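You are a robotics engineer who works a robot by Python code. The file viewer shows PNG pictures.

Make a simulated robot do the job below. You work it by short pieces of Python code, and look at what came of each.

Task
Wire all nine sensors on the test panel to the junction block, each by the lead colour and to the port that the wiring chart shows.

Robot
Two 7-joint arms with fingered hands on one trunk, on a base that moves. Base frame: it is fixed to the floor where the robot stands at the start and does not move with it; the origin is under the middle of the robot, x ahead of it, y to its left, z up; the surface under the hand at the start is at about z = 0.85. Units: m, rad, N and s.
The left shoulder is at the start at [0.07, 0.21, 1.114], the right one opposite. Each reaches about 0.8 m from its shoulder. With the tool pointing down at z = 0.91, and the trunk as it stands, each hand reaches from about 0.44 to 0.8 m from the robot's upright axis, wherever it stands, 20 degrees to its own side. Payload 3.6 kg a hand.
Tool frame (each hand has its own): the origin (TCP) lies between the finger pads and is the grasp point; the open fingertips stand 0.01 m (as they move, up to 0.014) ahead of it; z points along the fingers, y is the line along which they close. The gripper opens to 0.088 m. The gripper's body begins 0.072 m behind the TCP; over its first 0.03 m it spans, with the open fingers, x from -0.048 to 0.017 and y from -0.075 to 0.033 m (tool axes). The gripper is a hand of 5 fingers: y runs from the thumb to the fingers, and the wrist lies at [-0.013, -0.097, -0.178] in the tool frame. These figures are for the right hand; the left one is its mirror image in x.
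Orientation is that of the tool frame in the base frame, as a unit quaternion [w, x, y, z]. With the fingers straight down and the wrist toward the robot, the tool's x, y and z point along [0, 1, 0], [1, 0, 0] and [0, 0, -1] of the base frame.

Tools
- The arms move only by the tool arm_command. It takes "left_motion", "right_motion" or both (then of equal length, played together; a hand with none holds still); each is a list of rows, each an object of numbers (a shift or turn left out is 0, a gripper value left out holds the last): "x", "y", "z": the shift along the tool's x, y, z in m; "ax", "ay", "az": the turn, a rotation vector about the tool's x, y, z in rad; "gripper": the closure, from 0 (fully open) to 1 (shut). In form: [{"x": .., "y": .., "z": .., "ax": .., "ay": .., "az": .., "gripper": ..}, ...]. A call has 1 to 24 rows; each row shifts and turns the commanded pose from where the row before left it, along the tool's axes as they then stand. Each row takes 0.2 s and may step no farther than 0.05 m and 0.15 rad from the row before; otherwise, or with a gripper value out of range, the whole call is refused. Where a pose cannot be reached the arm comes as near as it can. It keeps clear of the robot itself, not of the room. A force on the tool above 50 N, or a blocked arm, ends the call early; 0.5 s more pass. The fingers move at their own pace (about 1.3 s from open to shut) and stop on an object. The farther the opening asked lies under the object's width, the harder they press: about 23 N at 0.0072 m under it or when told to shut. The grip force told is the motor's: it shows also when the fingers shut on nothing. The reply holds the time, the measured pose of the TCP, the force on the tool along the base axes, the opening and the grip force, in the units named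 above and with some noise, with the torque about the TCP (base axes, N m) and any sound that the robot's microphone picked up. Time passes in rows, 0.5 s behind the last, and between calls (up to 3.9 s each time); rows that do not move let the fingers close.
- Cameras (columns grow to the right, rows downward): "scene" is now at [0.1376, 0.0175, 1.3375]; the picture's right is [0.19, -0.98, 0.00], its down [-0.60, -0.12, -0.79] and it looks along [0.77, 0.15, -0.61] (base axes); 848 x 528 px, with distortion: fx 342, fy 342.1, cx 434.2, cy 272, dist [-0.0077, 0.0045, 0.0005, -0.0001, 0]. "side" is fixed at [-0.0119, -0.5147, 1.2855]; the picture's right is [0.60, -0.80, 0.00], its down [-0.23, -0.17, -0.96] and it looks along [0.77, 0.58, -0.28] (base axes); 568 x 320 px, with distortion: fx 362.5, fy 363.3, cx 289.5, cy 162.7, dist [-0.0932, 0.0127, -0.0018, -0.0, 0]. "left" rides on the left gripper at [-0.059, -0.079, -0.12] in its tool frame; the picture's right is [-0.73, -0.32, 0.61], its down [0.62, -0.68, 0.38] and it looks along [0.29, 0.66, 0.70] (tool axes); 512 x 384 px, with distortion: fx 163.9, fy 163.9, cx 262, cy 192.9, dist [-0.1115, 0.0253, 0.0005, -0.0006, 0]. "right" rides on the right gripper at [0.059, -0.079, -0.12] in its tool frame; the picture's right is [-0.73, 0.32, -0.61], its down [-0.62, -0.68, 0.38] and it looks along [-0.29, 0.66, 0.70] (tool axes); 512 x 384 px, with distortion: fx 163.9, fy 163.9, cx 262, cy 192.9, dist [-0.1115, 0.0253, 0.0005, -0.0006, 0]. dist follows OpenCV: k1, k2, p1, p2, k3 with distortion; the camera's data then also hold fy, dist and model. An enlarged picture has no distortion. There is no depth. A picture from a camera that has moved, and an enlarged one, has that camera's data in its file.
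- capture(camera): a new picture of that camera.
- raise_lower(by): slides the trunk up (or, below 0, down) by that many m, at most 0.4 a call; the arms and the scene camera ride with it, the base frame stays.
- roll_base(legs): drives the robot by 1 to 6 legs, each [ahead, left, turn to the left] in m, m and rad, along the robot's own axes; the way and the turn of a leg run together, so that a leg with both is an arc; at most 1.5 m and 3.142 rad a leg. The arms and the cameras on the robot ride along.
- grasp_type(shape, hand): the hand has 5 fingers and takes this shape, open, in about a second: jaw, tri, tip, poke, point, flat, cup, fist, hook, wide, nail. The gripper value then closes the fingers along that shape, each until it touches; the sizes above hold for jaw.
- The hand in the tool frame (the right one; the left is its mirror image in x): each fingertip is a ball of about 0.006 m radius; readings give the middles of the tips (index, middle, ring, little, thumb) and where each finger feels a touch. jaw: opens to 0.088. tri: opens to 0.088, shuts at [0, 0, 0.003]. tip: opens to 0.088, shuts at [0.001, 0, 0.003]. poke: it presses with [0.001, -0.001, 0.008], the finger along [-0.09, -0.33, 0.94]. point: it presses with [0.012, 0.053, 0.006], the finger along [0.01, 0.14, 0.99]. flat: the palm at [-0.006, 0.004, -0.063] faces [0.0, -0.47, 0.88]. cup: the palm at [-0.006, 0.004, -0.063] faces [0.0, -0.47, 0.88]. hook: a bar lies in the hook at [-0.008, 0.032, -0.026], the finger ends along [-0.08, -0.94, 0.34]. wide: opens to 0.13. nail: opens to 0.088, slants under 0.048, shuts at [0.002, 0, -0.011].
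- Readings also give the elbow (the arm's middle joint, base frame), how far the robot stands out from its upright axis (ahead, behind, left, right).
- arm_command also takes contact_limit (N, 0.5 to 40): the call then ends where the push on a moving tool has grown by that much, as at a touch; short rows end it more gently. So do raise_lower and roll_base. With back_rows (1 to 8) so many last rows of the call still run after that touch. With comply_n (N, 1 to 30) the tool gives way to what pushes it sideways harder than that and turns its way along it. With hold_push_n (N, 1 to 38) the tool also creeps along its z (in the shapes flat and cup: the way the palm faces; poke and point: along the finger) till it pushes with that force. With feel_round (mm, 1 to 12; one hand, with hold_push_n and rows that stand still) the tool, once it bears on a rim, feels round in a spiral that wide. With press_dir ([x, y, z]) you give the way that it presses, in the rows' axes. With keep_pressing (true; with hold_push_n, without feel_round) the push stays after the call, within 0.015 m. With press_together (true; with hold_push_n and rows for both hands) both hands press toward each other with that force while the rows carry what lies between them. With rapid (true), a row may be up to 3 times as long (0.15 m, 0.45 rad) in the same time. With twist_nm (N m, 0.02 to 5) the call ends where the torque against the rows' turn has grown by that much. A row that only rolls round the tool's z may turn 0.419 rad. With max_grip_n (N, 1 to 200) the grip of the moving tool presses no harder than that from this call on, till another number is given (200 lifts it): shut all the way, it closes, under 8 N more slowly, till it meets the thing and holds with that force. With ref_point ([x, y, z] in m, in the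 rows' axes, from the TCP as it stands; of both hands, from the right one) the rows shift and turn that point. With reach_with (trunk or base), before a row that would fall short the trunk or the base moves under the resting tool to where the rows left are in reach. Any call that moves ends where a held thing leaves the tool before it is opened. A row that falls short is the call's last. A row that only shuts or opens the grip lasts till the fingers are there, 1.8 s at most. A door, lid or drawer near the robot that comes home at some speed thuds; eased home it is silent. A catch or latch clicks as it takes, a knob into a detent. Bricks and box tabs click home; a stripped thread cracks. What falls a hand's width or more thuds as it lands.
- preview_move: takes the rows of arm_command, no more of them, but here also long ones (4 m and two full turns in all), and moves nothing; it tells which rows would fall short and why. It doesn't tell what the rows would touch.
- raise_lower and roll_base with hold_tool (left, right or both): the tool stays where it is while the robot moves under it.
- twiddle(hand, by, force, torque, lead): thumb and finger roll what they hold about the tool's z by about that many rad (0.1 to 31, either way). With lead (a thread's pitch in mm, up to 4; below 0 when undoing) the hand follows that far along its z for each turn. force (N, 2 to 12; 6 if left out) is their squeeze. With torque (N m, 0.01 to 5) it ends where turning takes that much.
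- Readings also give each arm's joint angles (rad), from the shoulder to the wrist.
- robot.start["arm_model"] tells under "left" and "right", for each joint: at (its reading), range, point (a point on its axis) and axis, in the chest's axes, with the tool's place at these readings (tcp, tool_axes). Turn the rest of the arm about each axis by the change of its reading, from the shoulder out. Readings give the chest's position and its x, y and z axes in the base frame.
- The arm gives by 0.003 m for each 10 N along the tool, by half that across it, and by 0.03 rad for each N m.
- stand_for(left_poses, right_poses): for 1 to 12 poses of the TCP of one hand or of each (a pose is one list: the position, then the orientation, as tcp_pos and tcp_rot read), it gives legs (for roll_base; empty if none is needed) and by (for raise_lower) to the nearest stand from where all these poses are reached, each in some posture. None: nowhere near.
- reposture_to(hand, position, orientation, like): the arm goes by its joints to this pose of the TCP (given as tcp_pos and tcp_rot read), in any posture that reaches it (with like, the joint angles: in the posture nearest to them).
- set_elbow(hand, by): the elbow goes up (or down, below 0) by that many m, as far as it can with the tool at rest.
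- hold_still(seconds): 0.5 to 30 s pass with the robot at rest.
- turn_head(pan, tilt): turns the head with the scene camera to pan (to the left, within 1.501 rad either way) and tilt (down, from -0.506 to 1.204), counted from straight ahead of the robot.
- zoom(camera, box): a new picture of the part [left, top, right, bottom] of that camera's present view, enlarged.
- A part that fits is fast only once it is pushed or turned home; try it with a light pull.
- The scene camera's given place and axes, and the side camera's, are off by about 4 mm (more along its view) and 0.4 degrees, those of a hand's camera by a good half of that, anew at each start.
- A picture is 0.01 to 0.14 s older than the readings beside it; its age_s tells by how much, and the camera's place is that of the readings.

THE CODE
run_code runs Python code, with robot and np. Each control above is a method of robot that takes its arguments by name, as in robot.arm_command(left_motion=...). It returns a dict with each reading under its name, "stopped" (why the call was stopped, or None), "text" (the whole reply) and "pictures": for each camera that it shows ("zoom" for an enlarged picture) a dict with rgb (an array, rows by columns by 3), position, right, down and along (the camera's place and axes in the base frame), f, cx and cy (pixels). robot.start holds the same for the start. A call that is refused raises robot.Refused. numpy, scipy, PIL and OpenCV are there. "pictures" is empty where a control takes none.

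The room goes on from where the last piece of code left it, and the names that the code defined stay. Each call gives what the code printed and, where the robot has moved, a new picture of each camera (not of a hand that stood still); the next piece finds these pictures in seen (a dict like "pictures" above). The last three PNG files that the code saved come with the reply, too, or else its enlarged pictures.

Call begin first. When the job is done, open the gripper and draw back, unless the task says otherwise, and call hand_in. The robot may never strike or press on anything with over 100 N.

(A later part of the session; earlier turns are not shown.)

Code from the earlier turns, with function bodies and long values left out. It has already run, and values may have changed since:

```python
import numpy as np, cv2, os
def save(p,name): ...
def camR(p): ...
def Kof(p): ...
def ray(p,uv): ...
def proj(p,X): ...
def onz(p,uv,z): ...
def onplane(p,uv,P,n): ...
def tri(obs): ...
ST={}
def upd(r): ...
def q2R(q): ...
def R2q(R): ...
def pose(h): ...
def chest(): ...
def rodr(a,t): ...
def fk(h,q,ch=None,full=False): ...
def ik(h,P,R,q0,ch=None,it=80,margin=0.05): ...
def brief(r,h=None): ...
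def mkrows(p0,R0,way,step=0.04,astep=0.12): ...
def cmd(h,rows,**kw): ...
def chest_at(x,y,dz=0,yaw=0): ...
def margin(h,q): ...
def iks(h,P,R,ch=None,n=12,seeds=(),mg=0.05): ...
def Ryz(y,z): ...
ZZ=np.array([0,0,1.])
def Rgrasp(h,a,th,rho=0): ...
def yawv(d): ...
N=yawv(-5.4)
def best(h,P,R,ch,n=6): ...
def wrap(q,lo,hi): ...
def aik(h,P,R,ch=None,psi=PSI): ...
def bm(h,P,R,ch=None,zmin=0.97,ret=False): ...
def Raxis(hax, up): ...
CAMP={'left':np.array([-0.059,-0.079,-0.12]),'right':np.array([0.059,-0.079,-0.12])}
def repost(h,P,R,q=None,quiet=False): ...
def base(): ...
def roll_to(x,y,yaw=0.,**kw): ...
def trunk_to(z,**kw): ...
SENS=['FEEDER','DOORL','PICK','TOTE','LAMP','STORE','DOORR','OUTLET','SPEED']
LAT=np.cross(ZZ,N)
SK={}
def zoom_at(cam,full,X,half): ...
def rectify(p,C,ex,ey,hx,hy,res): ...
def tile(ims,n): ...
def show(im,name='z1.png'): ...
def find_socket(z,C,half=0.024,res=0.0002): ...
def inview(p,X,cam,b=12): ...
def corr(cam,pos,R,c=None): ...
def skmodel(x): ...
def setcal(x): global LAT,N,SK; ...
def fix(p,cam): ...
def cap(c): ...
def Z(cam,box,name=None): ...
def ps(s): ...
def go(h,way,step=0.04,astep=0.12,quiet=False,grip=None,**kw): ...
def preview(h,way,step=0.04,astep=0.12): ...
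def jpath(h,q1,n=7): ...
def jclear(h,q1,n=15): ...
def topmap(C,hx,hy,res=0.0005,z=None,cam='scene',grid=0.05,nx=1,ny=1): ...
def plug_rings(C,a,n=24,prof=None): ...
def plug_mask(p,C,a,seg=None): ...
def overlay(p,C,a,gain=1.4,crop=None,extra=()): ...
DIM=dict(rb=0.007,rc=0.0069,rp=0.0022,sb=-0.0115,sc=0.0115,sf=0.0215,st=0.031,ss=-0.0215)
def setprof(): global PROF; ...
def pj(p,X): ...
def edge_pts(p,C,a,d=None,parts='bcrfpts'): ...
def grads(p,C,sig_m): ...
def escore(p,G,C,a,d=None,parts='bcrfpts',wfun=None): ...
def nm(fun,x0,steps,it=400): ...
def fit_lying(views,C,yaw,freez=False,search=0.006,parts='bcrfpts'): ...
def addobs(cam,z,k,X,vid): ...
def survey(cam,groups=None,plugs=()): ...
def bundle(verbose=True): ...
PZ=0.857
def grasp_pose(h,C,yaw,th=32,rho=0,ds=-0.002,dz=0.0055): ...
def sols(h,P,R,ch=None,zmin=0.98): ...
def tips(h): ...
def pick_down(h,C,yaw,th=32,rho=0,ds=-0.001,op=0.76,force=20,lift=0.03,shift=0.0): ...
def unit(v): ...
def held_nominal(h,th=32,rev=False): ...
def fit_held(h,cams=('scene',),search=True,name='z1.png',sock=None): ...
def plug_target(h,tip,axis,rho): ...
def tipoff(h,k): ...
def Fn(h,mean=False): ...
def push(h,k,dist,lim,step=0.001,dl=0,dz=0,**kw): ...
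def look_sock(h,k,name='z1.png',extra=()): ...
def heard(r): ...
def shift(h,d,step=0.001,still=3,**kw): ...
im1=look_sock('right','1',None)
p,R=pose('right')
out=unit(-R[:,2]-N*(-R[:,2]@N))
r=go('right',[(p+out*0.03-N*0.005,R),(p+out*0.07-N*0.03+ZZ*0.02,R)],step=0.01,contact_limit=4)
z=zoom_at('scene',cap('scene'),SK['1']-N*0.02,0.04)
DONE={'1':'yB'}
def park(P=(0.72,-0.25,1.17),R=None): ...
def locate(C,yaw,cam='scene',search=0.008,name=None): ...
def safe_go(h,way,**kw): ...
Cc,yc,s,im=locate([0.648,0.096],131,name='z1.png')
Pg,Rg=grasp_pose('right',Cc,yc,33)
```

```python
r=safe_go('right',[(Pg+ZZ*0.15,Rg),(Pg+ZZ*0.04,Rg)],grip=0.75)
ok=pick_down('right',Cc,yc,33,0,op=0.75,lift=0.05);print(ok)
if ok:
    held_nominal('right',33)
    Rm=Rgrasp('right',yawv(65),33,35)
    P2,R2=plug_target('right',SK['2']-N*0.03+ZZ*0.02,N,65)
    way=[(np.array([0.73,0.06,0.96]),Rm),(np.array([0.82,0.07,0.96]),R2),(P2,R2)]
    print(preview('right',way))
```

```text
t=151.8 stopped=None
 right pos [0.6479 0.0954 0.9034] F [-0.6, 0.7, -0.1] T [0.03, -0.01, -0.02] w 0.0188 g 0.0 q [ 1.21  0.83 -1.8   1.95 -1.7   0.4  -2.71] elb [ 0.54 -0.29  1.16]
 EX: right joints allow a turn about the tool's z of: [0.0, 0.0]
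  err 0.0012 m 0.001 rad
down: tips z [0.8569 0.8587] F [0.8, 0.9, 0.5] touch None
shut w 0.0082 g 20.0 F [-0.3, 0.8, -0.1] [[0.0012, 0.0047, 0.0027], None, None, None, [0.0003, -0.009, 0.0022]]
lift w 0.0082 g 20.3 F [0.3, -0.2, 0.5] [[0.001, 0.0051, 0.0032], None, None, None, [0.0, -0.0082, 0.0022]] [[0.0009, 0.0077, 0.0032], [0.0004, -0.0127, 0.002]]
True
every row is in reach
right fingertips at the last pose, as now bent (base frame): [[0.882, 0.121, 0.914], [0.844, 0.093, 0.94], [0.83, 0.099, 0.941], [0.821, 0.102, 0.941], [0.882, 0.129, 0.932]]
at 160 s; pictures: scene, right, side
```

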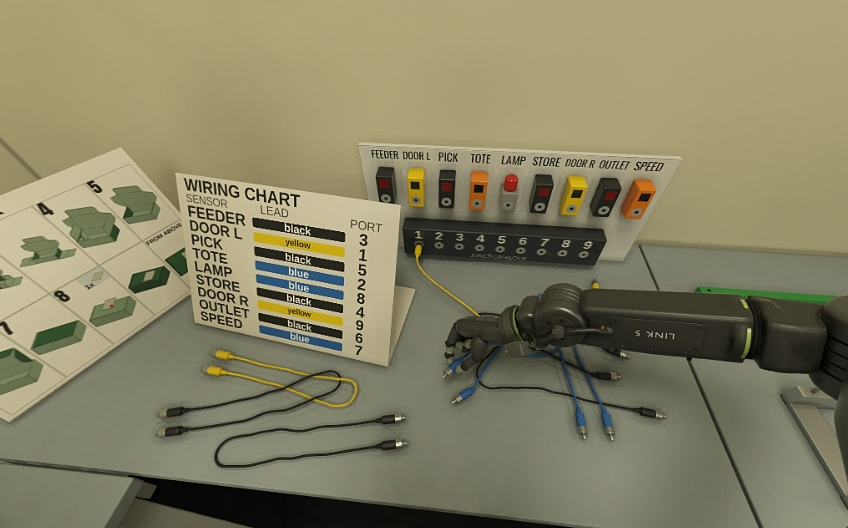

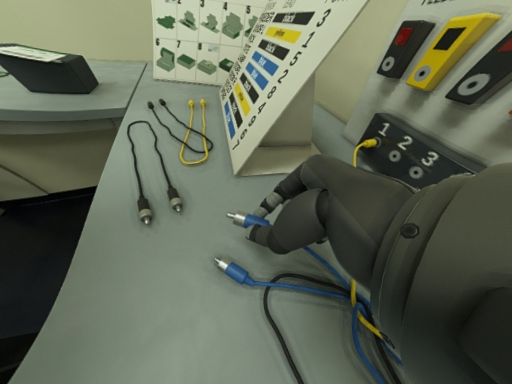

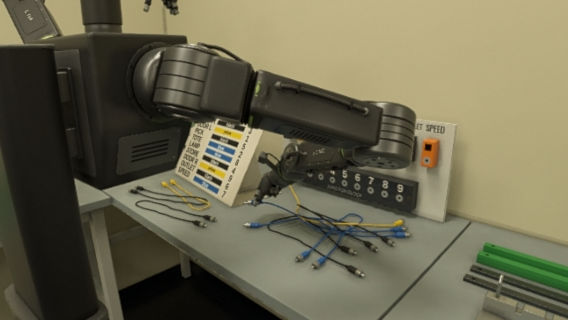

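```python
def align(h,k,rho,cams=('scene',),gap=0.005):
    P,R=plug_target(h,SK[k]-N*0.014,N,rho);r=go(h,[(P,R)],step=0.01,contact_limit=5,quiet=True)
    if r['stopped']: return False
    fit_held(h,cams,sock=k,name=None)
    P,R=plug_target(h,SK[k]-N*gap-ZZ*0.0005,N,rho);r=go(h,[(P,R)],step=0.004,astep=0.05,contact_limit=4,quiet=True)
    if r['stopped']: return False
    fit_held(h,cams,sock=k,search=False);return True
r=go('right',way,step=0.02,astep=0.1,contact_limit=6)
if r['ok']: print(align('right','2',65))
```

```text
t=172.3 stopped=None
 right pos [0.879  0.1208 0.9229] F [-0.6, -0.4, -1.2] T [0.01, 0.01, 0.02] w 0.0056 g 19.8 q [ 1.04  0.41 -1.33  1.44 -2.32  0.98  0.06] elb [ 0.58 -0.18  1.1 ]
 EX: right joints allow a turn about the tool's z of: [4.712, -0.524]
  err 0.0020 m 0.004 rad
held c [-0.0046  0.001   0.0026] tilt 38.7 side -22.7 scores [29.8, 26.6] tip [0.9238 0.1305 0.9106]
  socket in right off lat -0.0013 z 0.0016 score 0.99
  socket in scene off lat 0.0000 z 0.0000 score 0.98
  tip-socket along -0.0189 lat 0.0094 z 0.0056; axis lat 13.6 up 17.8 deg
held c [-0.0004 -0.0064 -0.0004] tilt 42.4 side -18.5 scores [5.5, 9.5] tip [0.9405 0.1192 0.9082]
  socket in right off lat -0.0021 z 0.0034 score 0.95
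  socket in scene off lat 0.0000 z -0.0001 score 0.98
  tip-socket along -0.0012 lat -0.0003 z 0.0032; axis lat 1.4 up -5.3 deg
True
at 180 s; pictures: scene, right, side, z1.png
```

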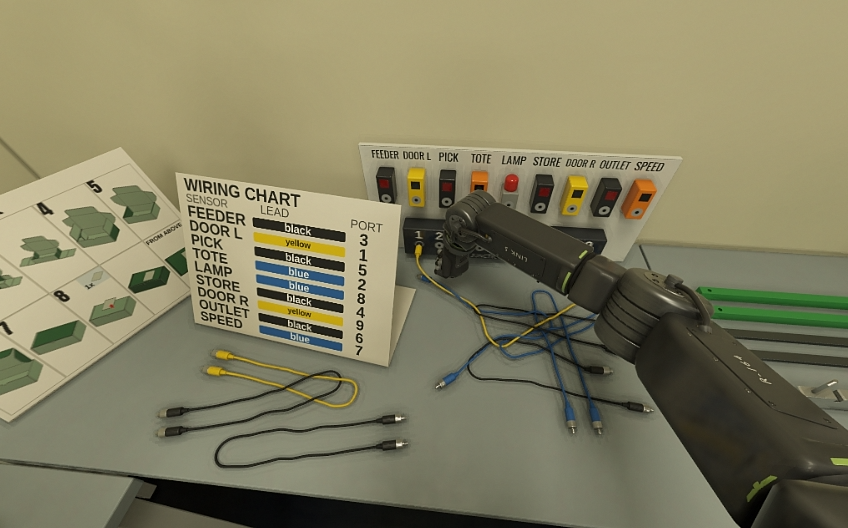

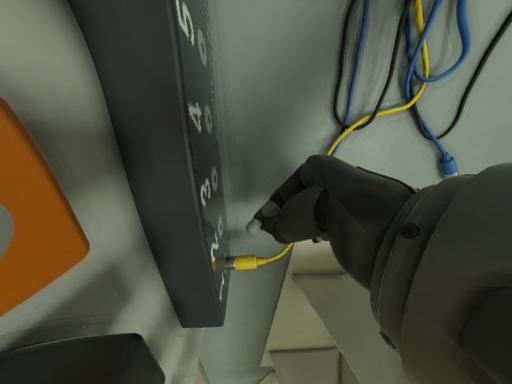

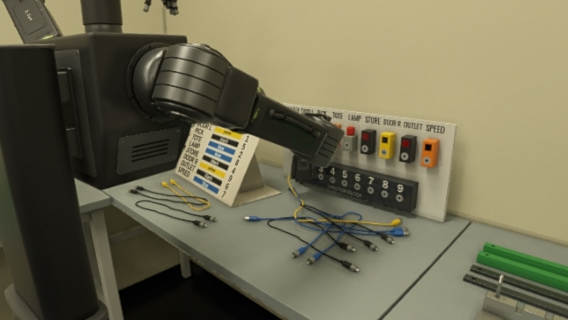

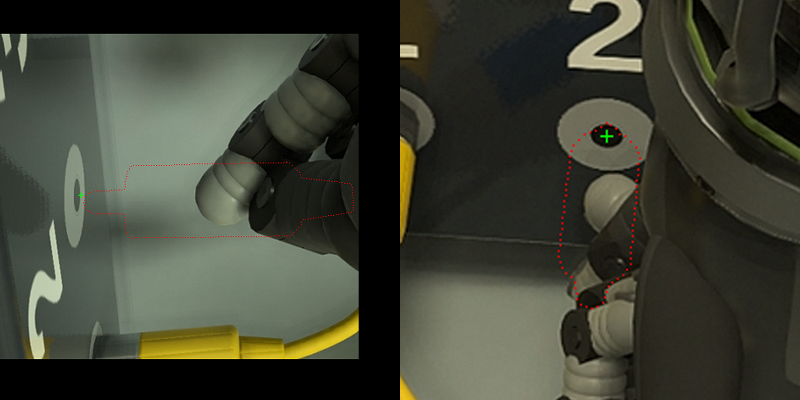

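```python
MISH=['blue plug slipped out of the pinch in front of port 2, fell about 5 cm on the table']
p,R=pose('right')
go('right',[(p-N*0.03+ZZ*0.04-LAT*0.02,R)],grip=0.75,step=0.015,contact_limit=5,quiet=True)
park();upd(robot.hold_still(seconds=0.5))
show(topmap([0.74,-0.04],0.2,0.27,res=0.0005,nx=2,ny=2,z=0.854),'z1.png')
p,R=pose('right');f=cap('scene');c=p+R@CAMP['right']
z=zoom_at('scene',f,c,0.06);im=z['rgb'].copy()
for d in([0,0,0],[0.02,0,0],[0,-0.02,0],[0,0,-0.02]):
    cv2.drawMarker(im,tuple(int(v) for v in proj(z,c+R@np.array(d))[0]),(255,0,0) if d[0] else (0,255,0) if d[1] else (0,0,255) if d[2] else (255,255,0),cv2.MARKER_CROSS,9,1)
show(im,'z2.png')
```

```text
at 187 s; pictures: scene, right, side, z1.png, z2.png
```

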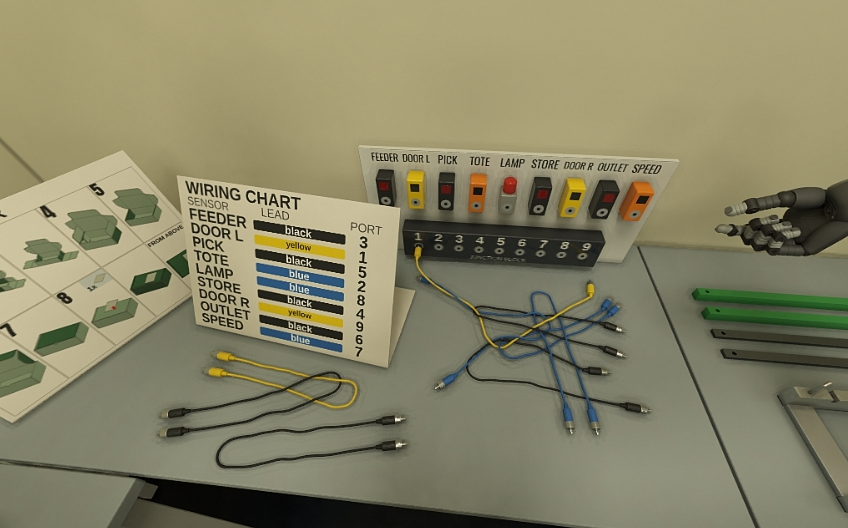

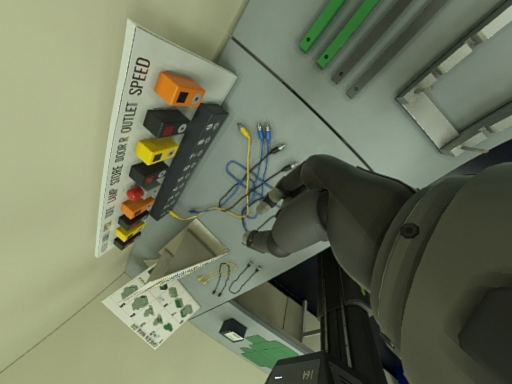

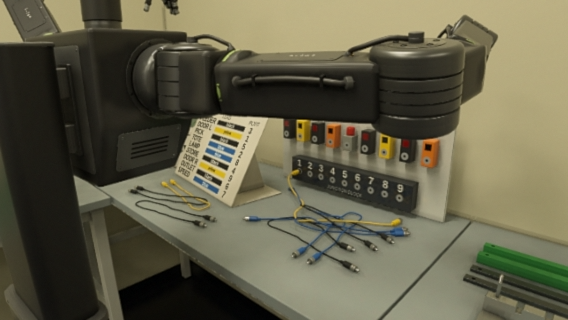

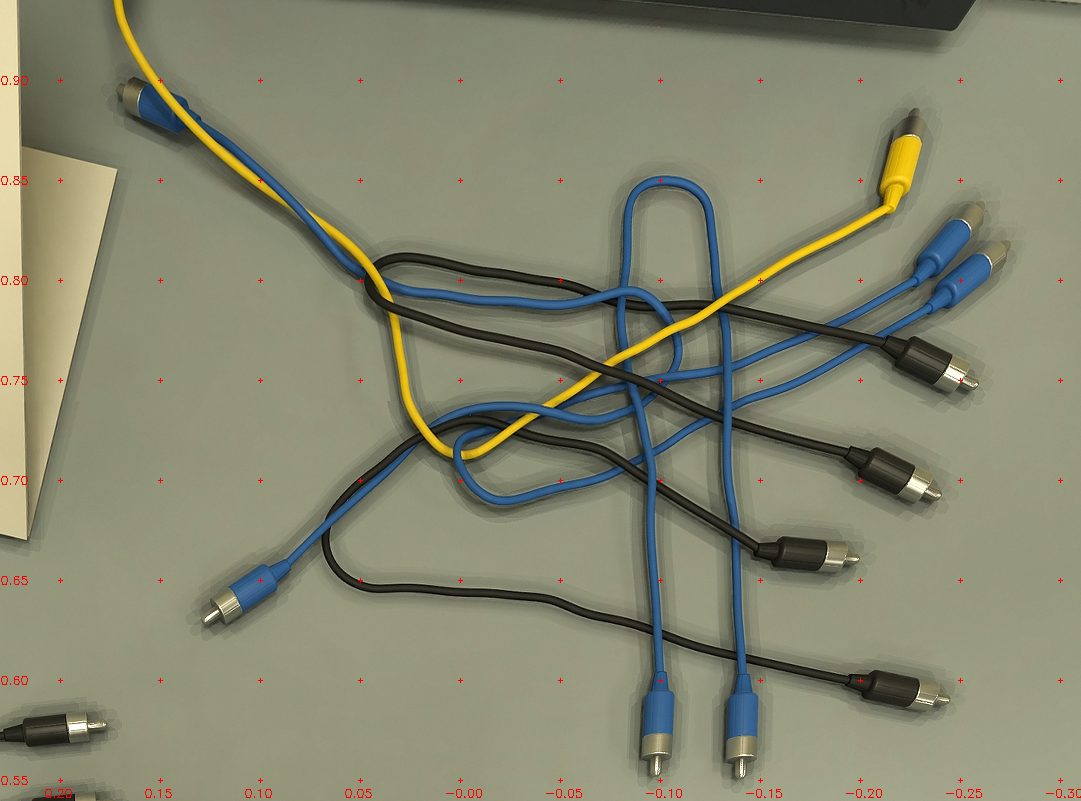

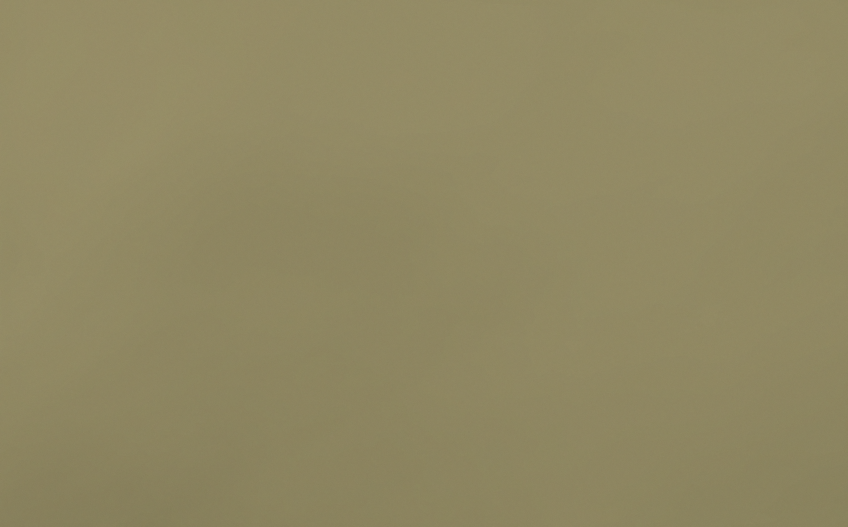

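```python
upd(robot.grasp_type(shape='tri',hand='right'));cmd('right',[{'gripper':0.73}])
Cc,yc,s,im0=locate([0.8865,0.150],68)
Pg,Rg=grasp_pose('right',Cc,yc,24,-6)
for b in((0.25,0.12,0.12),(0.27,0.2,0.12),(0.27,0.25,0.15)):print(b,ps(sols('right',Pg,Rg,chest_at(*b))))
Rv=Rgrasp('right',yawv(50),32,30)
safe_go('right',[(np.array([0.82,-0.05,1.03]),Rv),(np.array([0.85,0.03,0.94]),Rv)])
upd(robot.hold_still(seconds=0.5))
zr=zoom_at('right',cap('right'),[Cc,Cc+[-0.06,-0.07,0],SK['1']],0.03);zsd=zoom_at('side',cap('side'),Cc,0.06);zsc=zoom_at('scene',cap('scene'),Cc,0.06)
show(tile([overlay(zr,Cc,yawv(yc)),overlay(zsd,Cc,yawv(yc))],2),'z1.png');show(overlay(zsc,Cc,yawv(yc)),'z2.png')
```

```text
plug scene [0.8803 0.1471] yaw 58.4 score 22
(0.25, 0.12, 0.12) [ 1.4  0.  -2.2  1.2  0.6 -1.   2.5] m0.41 psi115 | [ 1.4  0.  -2.2  1.2 -2.5  1.  -0.7] m0.34 psi115
(0.27, 0.2, 0.12) [ 1.5  0.3 -2.2  1.5  0.5 -1.   2.5] m0.39 psi115 | [ 1.6  0.2 -2.3  1.5 -2.6  0.9 -0.5] m0.24 psi125
(0.27, 0.25, 0.15) [ 1.3  0.4 -2.1  1.5  0.3 -0.9  2.5] m0.46 psi110 | [ 1.5  0.3 -2.4  1.5 -2.7  0.9 -0.4] m0.14 psi130
t=193.6 stopped=None
 right pos [0.8468 0.0326 0.9423] F [-0.5, 0.3, 0.8] T [-0.02, 0.0, 0.0] w 0.0227 g 0.0 q [ 1.27  0.66 -1.56  1.55 -2.05  0.97 -1.12] elb [ 0.57 -0.25  1.17]
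 EX: right joints allow a turn about the tool's z of: [1.222, -2.443]
  err 0.0047 m 0.005 rad
at 194 s; pictures: scene, right, side, z1.png, z2.png
```

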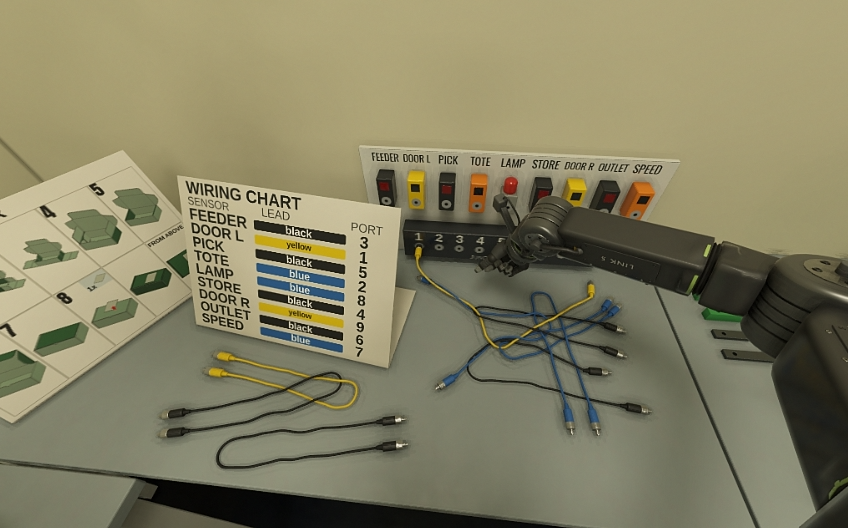

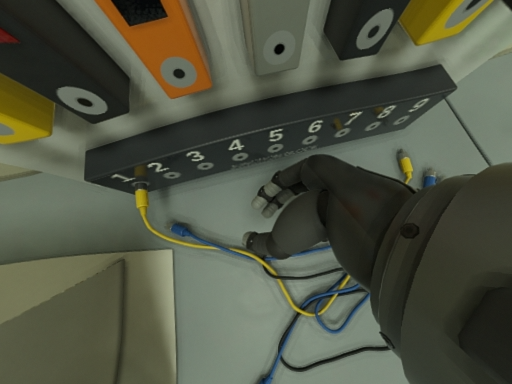

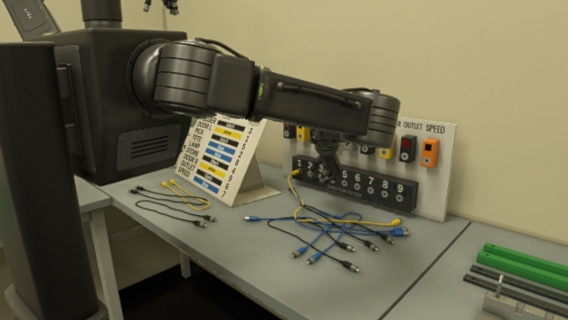

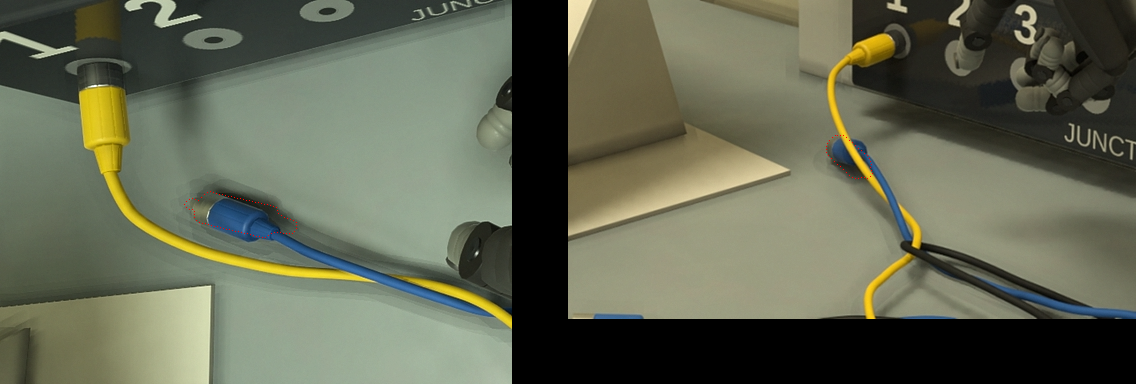

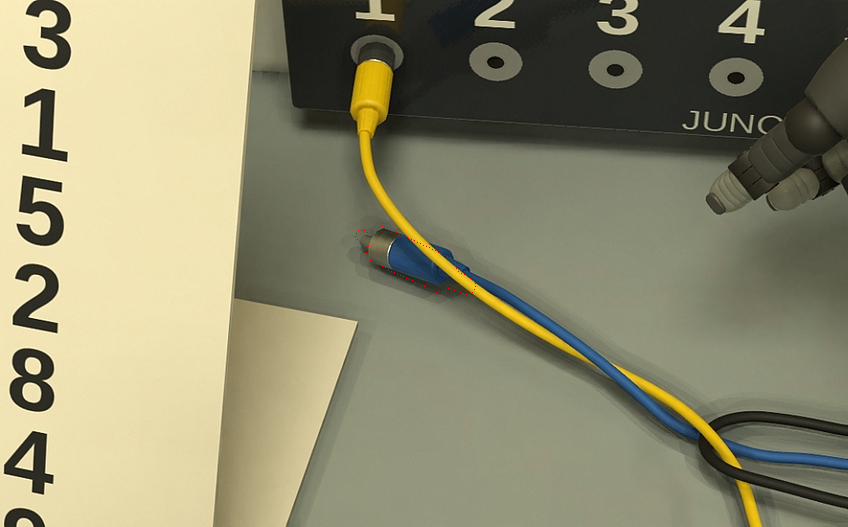

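```python
def cmask(p,col):
    hsv=cv2.cvtColor(np.asarray(p['rgb']),cv2.COLOR_RGB2HSV).astype(int);H,S,V=hsv[...,0],hsv[...,1],hsv[...,2]
    if col=='yellow': return (H>18)&(H<36)&(S>170)&(V>70)
    if col=='blue': return (H>95)&(H<120)&(S>90)
def carve(views,col,lo,hi,res=0.0015):
    g=np.stack(np.meshgrid(*[np.arange(a,b,res) for a,b in zip(lo,hi)],indexing='ij'),-1).reshape(-1,3);ok=np.ones(len(g),bool)
    for v in views:
        m=cv2.dilate(cmask(v,col).astype(np.uint8),np.ones((3,3)));uv=np.round(pj(v,g)).astype(int)
        ins=(uv[:,0]>=0)&(uv[:,1]>=0)&(uv[:,0]<m.shape[1])&(uv[:,1]<m.shape[0]);h_=np.zeros(len(g),bool);h_[ins]=m[uv[ins,1],uv[ins,0]]>0;ok&=h_
    return g[ok]
Y=carve([zr,zsd,zsc],'yellow',[0.8,0.05,0.85],[0.93,0.19,0.92])
for yy in np.arange(0.08,0.175,0.01):
    s=Y[np.abs(Y[:,1]-yy)<0.002]
    if len(s): print(round(yy,3),s.mean(0))
Cc,yc,s=fit_lying([zr,zsc,zsd],np.array([0.884,0.149,PZ]),68,search=0.004);print(Cc,yc,s)
show(tile([overlay(v,Cc,yawv(yc),crop=0.04) for v in(zr,zsc,zsd)],3))
```

```text
0.1 [0.8375 0.101  0.8687]
0.11 [0.8427 0.1101 0.8699]
0.12 [0.8474 0.1198 0.8744]
0.13 [0.853  0.1295 0.8786]
0.14 [0.86   0.14   0.8837]
0.15 [0.8676 0.1498 0.8896]
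0.16 [0.9093 0.1601 0.9075]
0.17 [0.9163 0.1698 0.9032]
[0.88   0.1505 0.857 ] 50.68273155903884 66.43623914905186
at 194 s; pictures: z1.png
```

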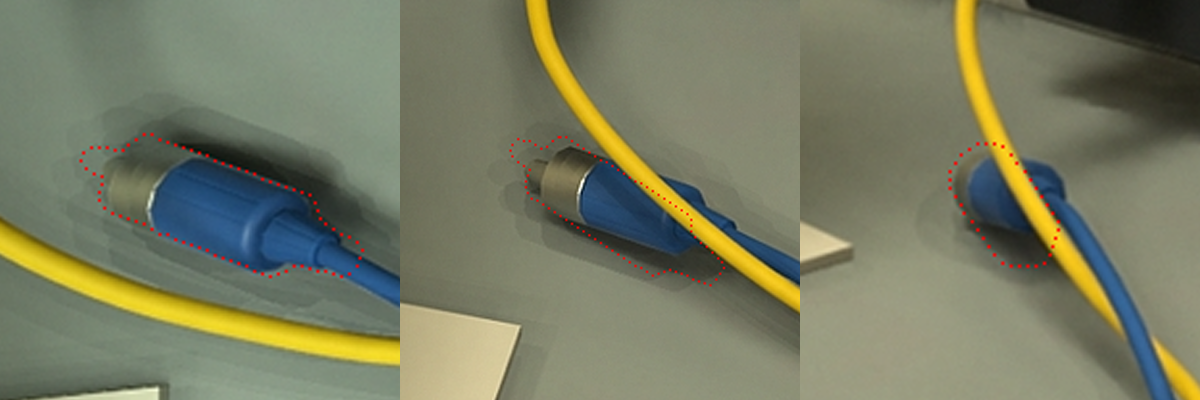

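```python
def dirv(yaw,pit): return np.cos(np.radians(pit))*yawv(yaw)+np.sin(np.radians(pit))*ZZ
def fit_free(views,C,yaw,pits=(0,-10,-20)):
    def mk(sig):
        Gs=[grads(p,C,sig) for p in views]
        return lambda x:-sum(escore(p,G,x[:3],dirv(x[3],x[4])) for p,G in zip(views,Gs))
    f1,f2=mk(0.0008),mk(0.0003);best=None
    for pit in pits:
        for dy in(-12,0,12):
            x,_=nm(f1,np.r_[C+ZZ*0.02*np.sin(np.radians(-pit)),yaw+dy,pit],[0.002]*3+[5,5],500);x,v=nm(f2,x,[0.0005]*3+[2,2],500)
            if best is None or v<best[1]:best=(x,v)
    x=best[0];return x[:3],x[3],x[4],-best[1]
C5,y5,p5,s=fit_free([zr,zsc,zsd],np.array([0.881,0.149,PZ]),60);print(C5,y5,p5,s)
show(tile([overlay(v,C5,dirv(y5,p5),crop=0.04) for v in(zr,zsc,zsd)],3))
Pg,Rg=grasp_pose('right',C5,y5,24,-5);print(Pg,ps(sols('right',Pg,Rg)))
cam=Pg+Rg@np.array([0.066,-0.096,-0.135]);print('camera body',cam,'wrist',Pg+Rg@np.array([-0.013,-0.097,-0.178]))
print('chart edge',tri([(fix(seen['scene'],'scene'),(402,209)),(fix(seen['side'],'side'),(267,123))]),onz(fix(seen['scene'],'scene'),(389,367),0.851))
```

```text
[0.8793 0.1479 0.862 ] 53.56954645832072 -16.14441499312314 74.04387483427799
[0.8781 0.1463 0.8625] [ 1.4  0.  -2.2  1.2  0.6 -1.   2.5] m0.39 psi115 | [ 1.4  0.  -2.2  1.2 -2.5  1.  -0.6] m0.37 psi115
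camera body [0.7938 0.2152 1.0037] wrist [0.7392 0.144  1.0108]
chart edge (array([0.8234, 0.188 , 1.0939]), [0.012750661775362035, 0.012750661775362108]) [0.6742 0.2158 0.851 ]
at 194 s; pictures: z1.png
```

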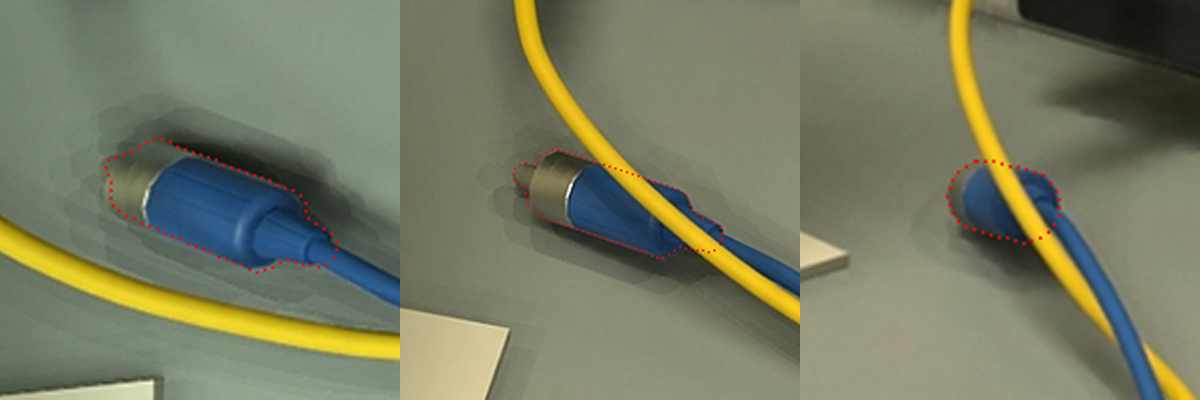

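```python
sfix=fix(seen['scene'],'scene');A=onz(sfix,(389,367),0.852);B=onz(sfix,(196,325),0.852);print(A,B,np.linalg.norm(B-A))
def set_chart(A,B):
    global CH
    u=unit(B-A);b=np.cross(u,ZZ);CH=dict(A=A,u=u,v=0.5*b+0.866*ZZ,b=b,L=np.linalg.norm(B-A))
set_chart(A,B);print(proj(sfix,A+CH['v']*0.30),proj(sfix,A+CH['b']*0.185))
SPH=[((0.064,-0.088,-0.129),0.02),((0.045,-0.075,-0.128),0.01),((0.025,-0.07,-0.125),0.012),((-0.013,-0.097,-0.178),0.045),((-0.013,-0.064,-0.134),0.04),((-0.013,-0.03,-0.095),0.04),((-0.013,0.0,-0.065),0.033),((0,-0.03,-0.04),0.014),((0.005,0.033,-0.03),0.011),((-0.01,0.033,-0.03),0.011),((-0.035,0.02,-0.035),0.014)]
def d_chart(X):
    d=X-CH['A'];s=np.clip(d@CH['u'],0,CH['L']);t=np.clip(d@CH['v'],0,0.30);return np.linalg.norm(d-s*CH['u']-t*CH['v'])
def d_box(X,c,half):
    d=X-c;l=np.abs([d@N,d@LAT,d[2]])-half;return np.linalg.norm(np.maximum(l,0))+min(l.max(),0)
def d_panel(X):
    ds=[d_box(X,SK['5']+N*0.02+ZZ*0.003,np.array([0.02,0.215,0.038])),d_box(X,SK['5']+N*0.045+ZZ*0.08,np.array([0.005,0.305,0.137]))]
    ds+=[d_box(X,SK[k]+N*0.018+ZZ*0.02,np.array([0.018,0.016,0.036])) for k in SENS]
    return min(ds)
def d_plugs(X,skip=()):
    ds=[9]
    for k in DONE:
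        if k in skip: continue
        d=X-SK[k];s=np.clip(d@N,-0.045,0);ds.append(np.linalg.norm(d-s*N)-0.007)
    return min(ds)
def clear(h,P,R,skip=()):
    m=np.array([1 if h=='right' else -1,1,1]);X=[(P+R@(np.array(c)*m),r) for c,r in SPH];out=[]
    for nm_,fn in(('chart',d_chart),('panel',d_panel),('plugs',lambda x:d_plugs(x,skip)),('table',lambda x:x[2]-0.85)):
        d=[fn(x)-r for x,r in X];i=int(np.argmin(d));out.append('%s %.3f(%d)'%(nm_,d[i],i))
    return ' '.join(out)
for th in(12,20,28):
    for rho in(-5,5,15):
        Pg,Rg=grasp_pose('right',C5,y5,th,rho);sl=sols('right',Pg,Rg)
        print(th,rho,clear('right',Pg,Rg),'| shifted',clear('right',Pg+ZZ*0.035+yawv(y5-90)*0.016,Rg),[None if a is None else round(a[1],2) for a in sl])
```

```text
[0.6737 0.2157 0.852 ] [0.7679 0.6274 0.852 ] 0.42236550422457864
[[400.8268 208.4511]] [[414.5915 291.8405]]
12 -5 chart -0.021(3) panel 0.030(8) plugs 0.022(6) table 0.027(10) | shifted chart -0.014(3) panel 0.016(8) plugs 0.034(7) table 0.062(10) [np.float64(0.3), np.float64(0.3)]
12 5 chart -0.009(3) panel 0.025(8) plugs 0.021(6) table 0.024(10) | shifted chart -0.003(3) panel 0.011(8) plugs 0.034(7) table 0.059(10) [np.float64(0.35), np.float64(0.35)]
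12 15 chart 0.011(3) panel 0.022(8) plugs 0.022(6) table 0.019(9) | shifted chart 0.014(3) panel 0.008(8) plugs 0.035(7) table 0.054(9) [np.float64(0.39), np.float64(0.39)]
20 -5 chart 0.001(3) panel 0.032(8) plugs 0.029(8) table 0.021(10) | shifted chart 0.008(3) panel 0.018(8) plugs 0.037(7) table 0.056(10) [np.float64(0.36), np.float64(0.36)]
20 5 chart 0.011(3) panel 0.027(8) plugs 0.028(6) table 0.018(10) | shifted chart 0.018(3) panel 0.014(8) plugs 0.038(7) table 0.053(10) [np.float64(0.43), np.float64(0.43)]
20 15 chart 0.027(3) panel 0.024(8) plugs 0.029(6) table 0.014(10) | shifted chart 0.032(3) panel 0.010(8) plugs 0.038(7) table 0.049(10) [np.float64(0.48), np.float64(0.48)]
28 -5 chart 0.012(0) panel 0.034(8) plugs 0.032(8) table 0.015(10) | shifted chart 0.007(0) panel 0.020(8) plugs 0.040(7) table 0.050(10) [np.float64(0.39), np.float64(0.31)]
28 5 chart 0.024(0) panel 0.030(8) plugs 0.035(6) table 0.011(10) | shifted chart 0.019(0) panel 0.016(8) plugs 0.041(7) table 0.046(10) [np.float64(0.49), np.float64(0.43)]
28 15 chart 0.041(0) panel 0.026(8) plugs 0.035(6) table 0.007(10) | shifted chart 0.037(0) panel 0.012(8) plugs 0.041(7) table 0.042(10) [np.float64(0.56), np.float64(0.56)]
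at 194 s; pictures: none, as the robot has not moved
```

```python
a=yawv(y5);side=yawv(y5-90);Rg=Rgrasp('right',a,20,10);Pg=C5-Rg@np.array([0,0,0.003])-a*0.001
way=[(Pg+side*0.015-a*0.05+ZZ*0.05,Rg),(Pg+side*0.015-a*0.012+ZZ*0.03,Rg),(Pg+side*0.014+ZZ*0.015,Rg),(Pg+ZZ*0.012,Rg)]
print([clear('right',*w) for w in way])
r=safe_go('right',way,step=0.008,contact_limit=3,grip=0.74)
upd(robot.hold_still(seconds=0.5))
zr=zoom_at('right',cap('right'),C5,0.04);zsd=zoom_at('side',cap('side'),C5,0.05)
show(tile([overlay(v,C5,dirv(y5,p5)) for v in(zr,zsd)],2));print(tips('right')[[0,1,4]])
```

```text
['chart 0.025(0) panel 0.038(8) plugs 0.088(8) table 0.068(10)', 'chart 0.031(0) panel 0.018(8) plugs 0.047(7) table 0.048(10)', 'chart 0.025(3) panel 0.013(8) plugs 0.030(7) table 0.033(10)', 'chart 0.018(3) panel 0.025(8) plugs 0.032(8) table 0.030(10)']
t=200.8 stopped=None
 right pos [0.879  0.148  0.8746] F [1.3, -0.2, 1.1] T [0.02, 0.0, -0.06] w 0.0217 g 0.1 q [ 1.27  0.12 -1.75  1.1  -2.34  1.07 -1.07] elb [ 0.62 -0.1   1.15]
 EX: right joints allow a turn about the tool's z of: [0.698, -2.094]
  err 0.0030 m 0.006 rad
[[0.8985 0.1446 0.8699]
 [0.8895 0.1329 0.866 ]
 [0.8658 0.1594 0.8771]]
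at 201 s; pictures: scene, right, side, z1.png
```

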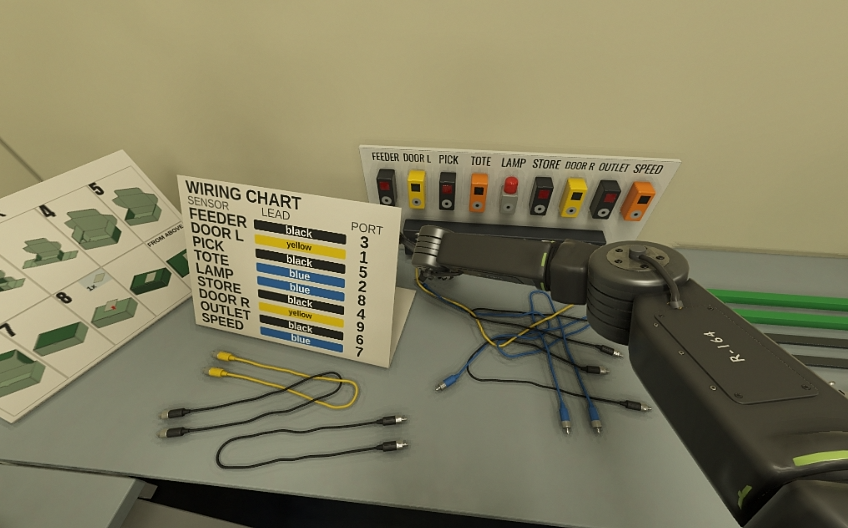

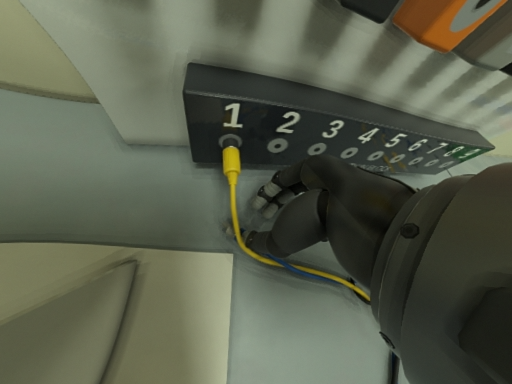

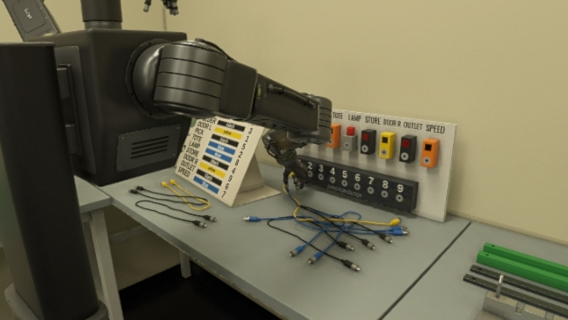

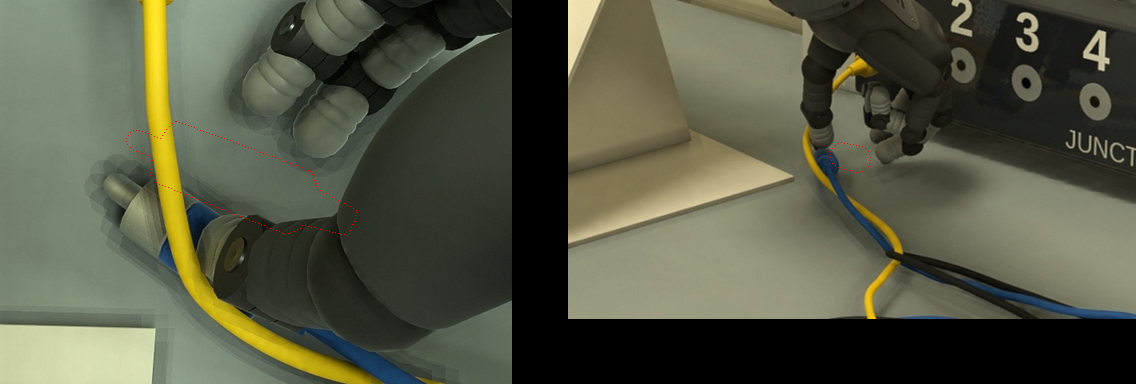

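```python
p,R=pose('right')
d=unit([0.5,-0.87,0])*0.028
print(clear('right',p+d,R))
r=cmd('right',mkrows(p,R,[(p-ZZ*0.006,R)],0.001),contact_limit=1.5);print(ST['right_force'],r.get('right_touch'),tips('right')[[0,1,4]])
p,R=pose('right');r=go('right',[(p+d,R)],step=0.004,contact_limit=6);print(r.get('right_touch'))
p,R=pose('right');go('right',[(p+ZZ*0.01,R)],quiet=True)
upd(robot.hold_still(seconds=0.5))
zr=zoom_at('right',cap('right'),C5,0.045);zsd=zoom_at('side',cap('side'),C5,0.05)
show(tile([overlay(v,C5,dirv(y5,p5)) for v in(zr,zsd)],2));print(tips('right')[[0,1,4]])
```

```text
chart 0.039(3) panel 0.008(8) plugs 0.036(7) table 0.028(10)
[0.8, -1.1, 1.5] [None, None, None, None, [-0.0032, -0.0173, 0.0083]] [[0.8991 0.1436 0.8658]
 [0.8901 0.1319 0.8619]
 [0.8661 0.1581 0.8723]]
t=205.4 stopped=None
 right pos [0.8925 0.1228 0.8704] F [-0.9, 0.4, 1.1] T [0.01, 0.01, 0.0] w 0.0211 g 0.1 q [ 1.26  0.16 -1.75  1.06 -2.33  1.02 -1.13] elb [ 0.61 -0.11  1.15]
 EX: right joints allow a turn about the tool's z of: [0.698, -1.92]
  err 0.0012 m 0.000 rad
None
[[0.9118 0.1191 0.8742]
 [0.9028 0.1074 0.8703]
 [0.878  0.1342 0.8805]]
at 207 s; pictures: scene, right, side, z1.png
```

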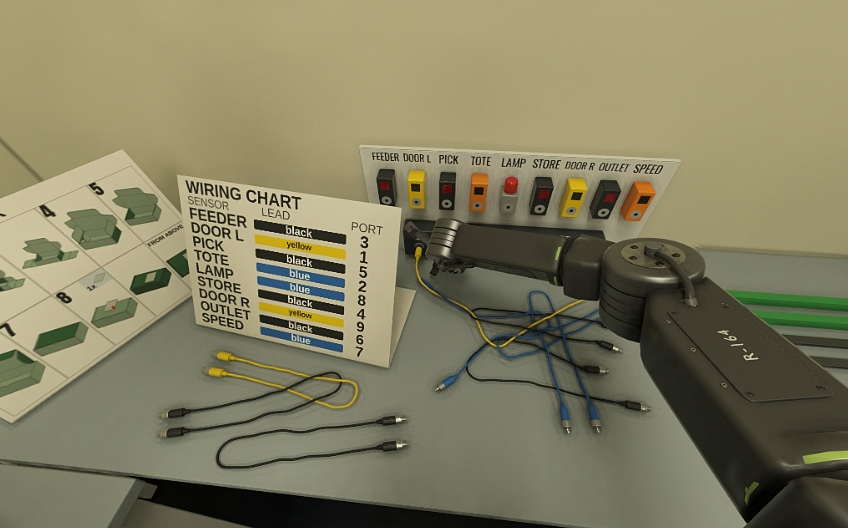

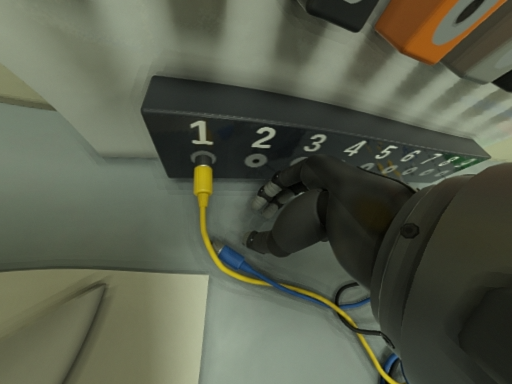

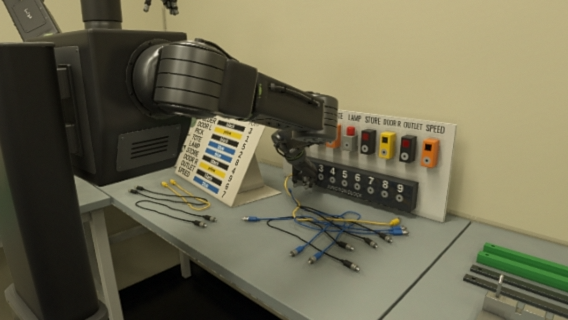

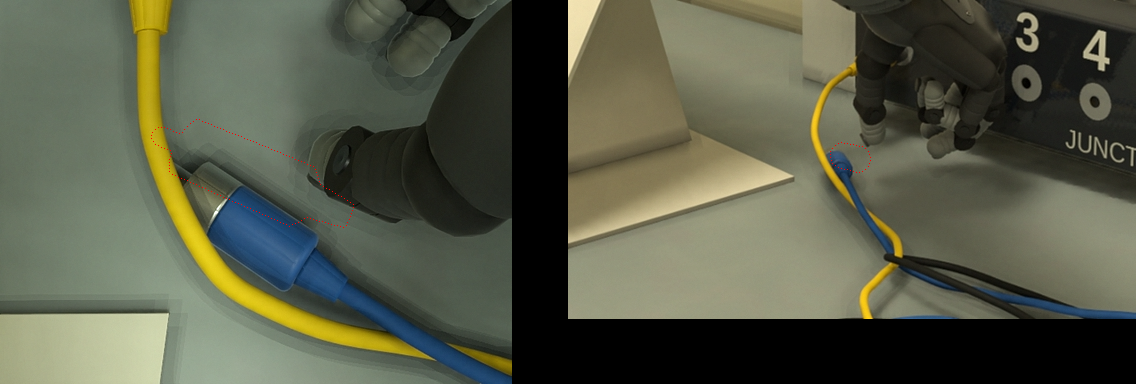

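```python
zsc=zoom_at('scene',cap('scene'),C5,0.05)
C5,y5,p5,s=fit_free([zr,zsd,zsc],np.array([0.870,0.148,PZ]),42,pits=(0,-10));print(C5,y5,p5,s)
Y=carve([zr,zsd],'yellow',[0.8,0.08,0.85],[0.90,0.19,0.92]);a=yawv(y5);side=yawv(y5-90)
for ss in np.arange(-0.04,0.031,0.01):
    q=Y[np.abs((Y-C5)@a-ss)<0.002]
    if len(q): print('s %.2f thumb-side %.4f z %.4f'%(ss,-((q-C5)@side).mean(),q[:,2].mean()))
show(tile([overlay(v,C5,dirv(y5,p5),crop=0.04) for v in(zr,zsc,zsd)],3))
for th,rho in((24,5),(24,12),(28,10),(20,15)):
    Rg=Rgrasp('right',a,th,rho);Pg=C5-Rg@np.array([0,0,0.003]);print(th,rho,clear('right',Pg+ZZ*0.003,Rg),clear('right',Pg+ZZ*0.02,Rg))
```

```text
[0.8666 0.1492 0.8604] 44.609685354553775 -9.310333606583391 87.29082977757227
s -0.04 thumb-side 0.0018 z 0.8621
s -0.03 thumb-side 0.0054 z 0.8660
s -0.02 thumb-side 0.0090 z 0.8842
s -0.01 thumb-side 0.0117 z 0.8836
s 0.00 thumb-side 0.0123 z 0.8802
s 0.01 thumb-side 0.0105 z 0.8756
s 0.02 thumb-side 0.0065 z 0.8721
s 0.03 thumb-side 0.0017 z 0.8805
24 5 chart 0.006(3) panel 0.045(8) plugs 0.038(8) table 0.018(10) chart 0.009(3) panel 0.045(8) plugs 0.036(8) table 0.035(10)
24 12 chart 0.016(3) panel 0.042(8) plugs 0.040(6) table 0.015(10) chart 0.017(3) panel 0.042(8) plugs 0.038(8) table 0.032(10)
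28 10 chart 0.022(3) panel 0.045(8) plugs 0.042(8) table 0.013(10) chart 0.014(0) panel 0.045(8) plugs 0.039(8) table 0.030(10)
20 15 chart 0.012(3) panel 0.040(8) plugs 0.036(6) table 0.017(10) chart 0.012(3) panel 0.040(8) plugs 0.037(8) table 0.034(10)
at 207 s; pictures: z1.png
```

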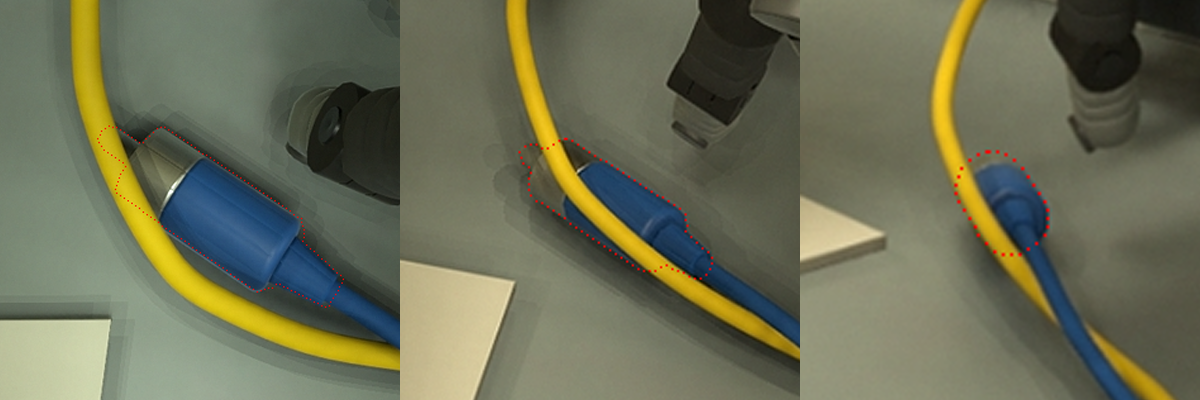

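```python
Rg=Rgrasp('right',yawv(y5+4),24,9);th_t=np.array(ST['right_fingertips'][4])
def thumb_at(latt,z,s=-0.001): return C5*np.array([1,1,0])+a*s-side*latt+ZZ*z-Rg@th_t
go('right',[(thumb_at(-0.006,0.884,-0.006),Rg)],step=0.008,contact_limit=3,quiet=True)
for latt,z in((0.0,0.880),(0.009,0.878),(0.016,0.872),(0.0185,0.866)):
    r=go('right',[(thumb_at(latt,z),Rg)],step=0.003,contact_limit=2.5,quiet=True)
    t=tips('right');print('thumb side %.4f z %.4f | middle z %.4f'%(-(t[4]-C5)@side,t[4][2],t[1][2]),ST['right_force'],r.get('right_touch'))
    if r['stopped']:break
upd(robot.hold_still(seconds=0.5))
zr=zoom_at('right',cap('right'),C5,0.045);zsd=zoom_at('side',cap('side'),C5,0.05)
show(tile([overlay(v,C5,dirv(y5,p5)) for v in(zr,zsd)],2))
```

```text
thumb side -0.0012 z 0.8799 | middle z 0.8701 [-0.3, -0.2, 1.0] None
thumb side 0.0065 z 0.8773 | middle z 0.8679 [0.6, -0.2, -0.4] None
t=211.7 stopped=stopped in row 4 (right hand): the force on the tool changed by as much as was asked; the commanded pose now lies on the row's line, as far along as the tool got
 right pos [0.8704 0.1439 0.8747] F [3.1, -1.0, 1.6] T [0.05, 0.0, -0.01] w 0.0225 g 0.1 q [ 1.25  0.16 -1.76  1.21 -2.45  1.12 -0.87] elb [ 0.61 -0.11  1.15]
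 EX: right joints allow a turn about the tool's z of: [0.873, -2.443] | stopped in row 4 (right hand): the force on the tool changed by as much as was asked; the commanded pose now lies on the row's line, as far along as the tool got
  err 0.0054 m 0.002 rad
thumb side 0.0111 z 0.8752 | middle z 0.8659 [3.1, -1.0, 1.6] None
at 212 s; pictures: scene, right, side, z1.png
```

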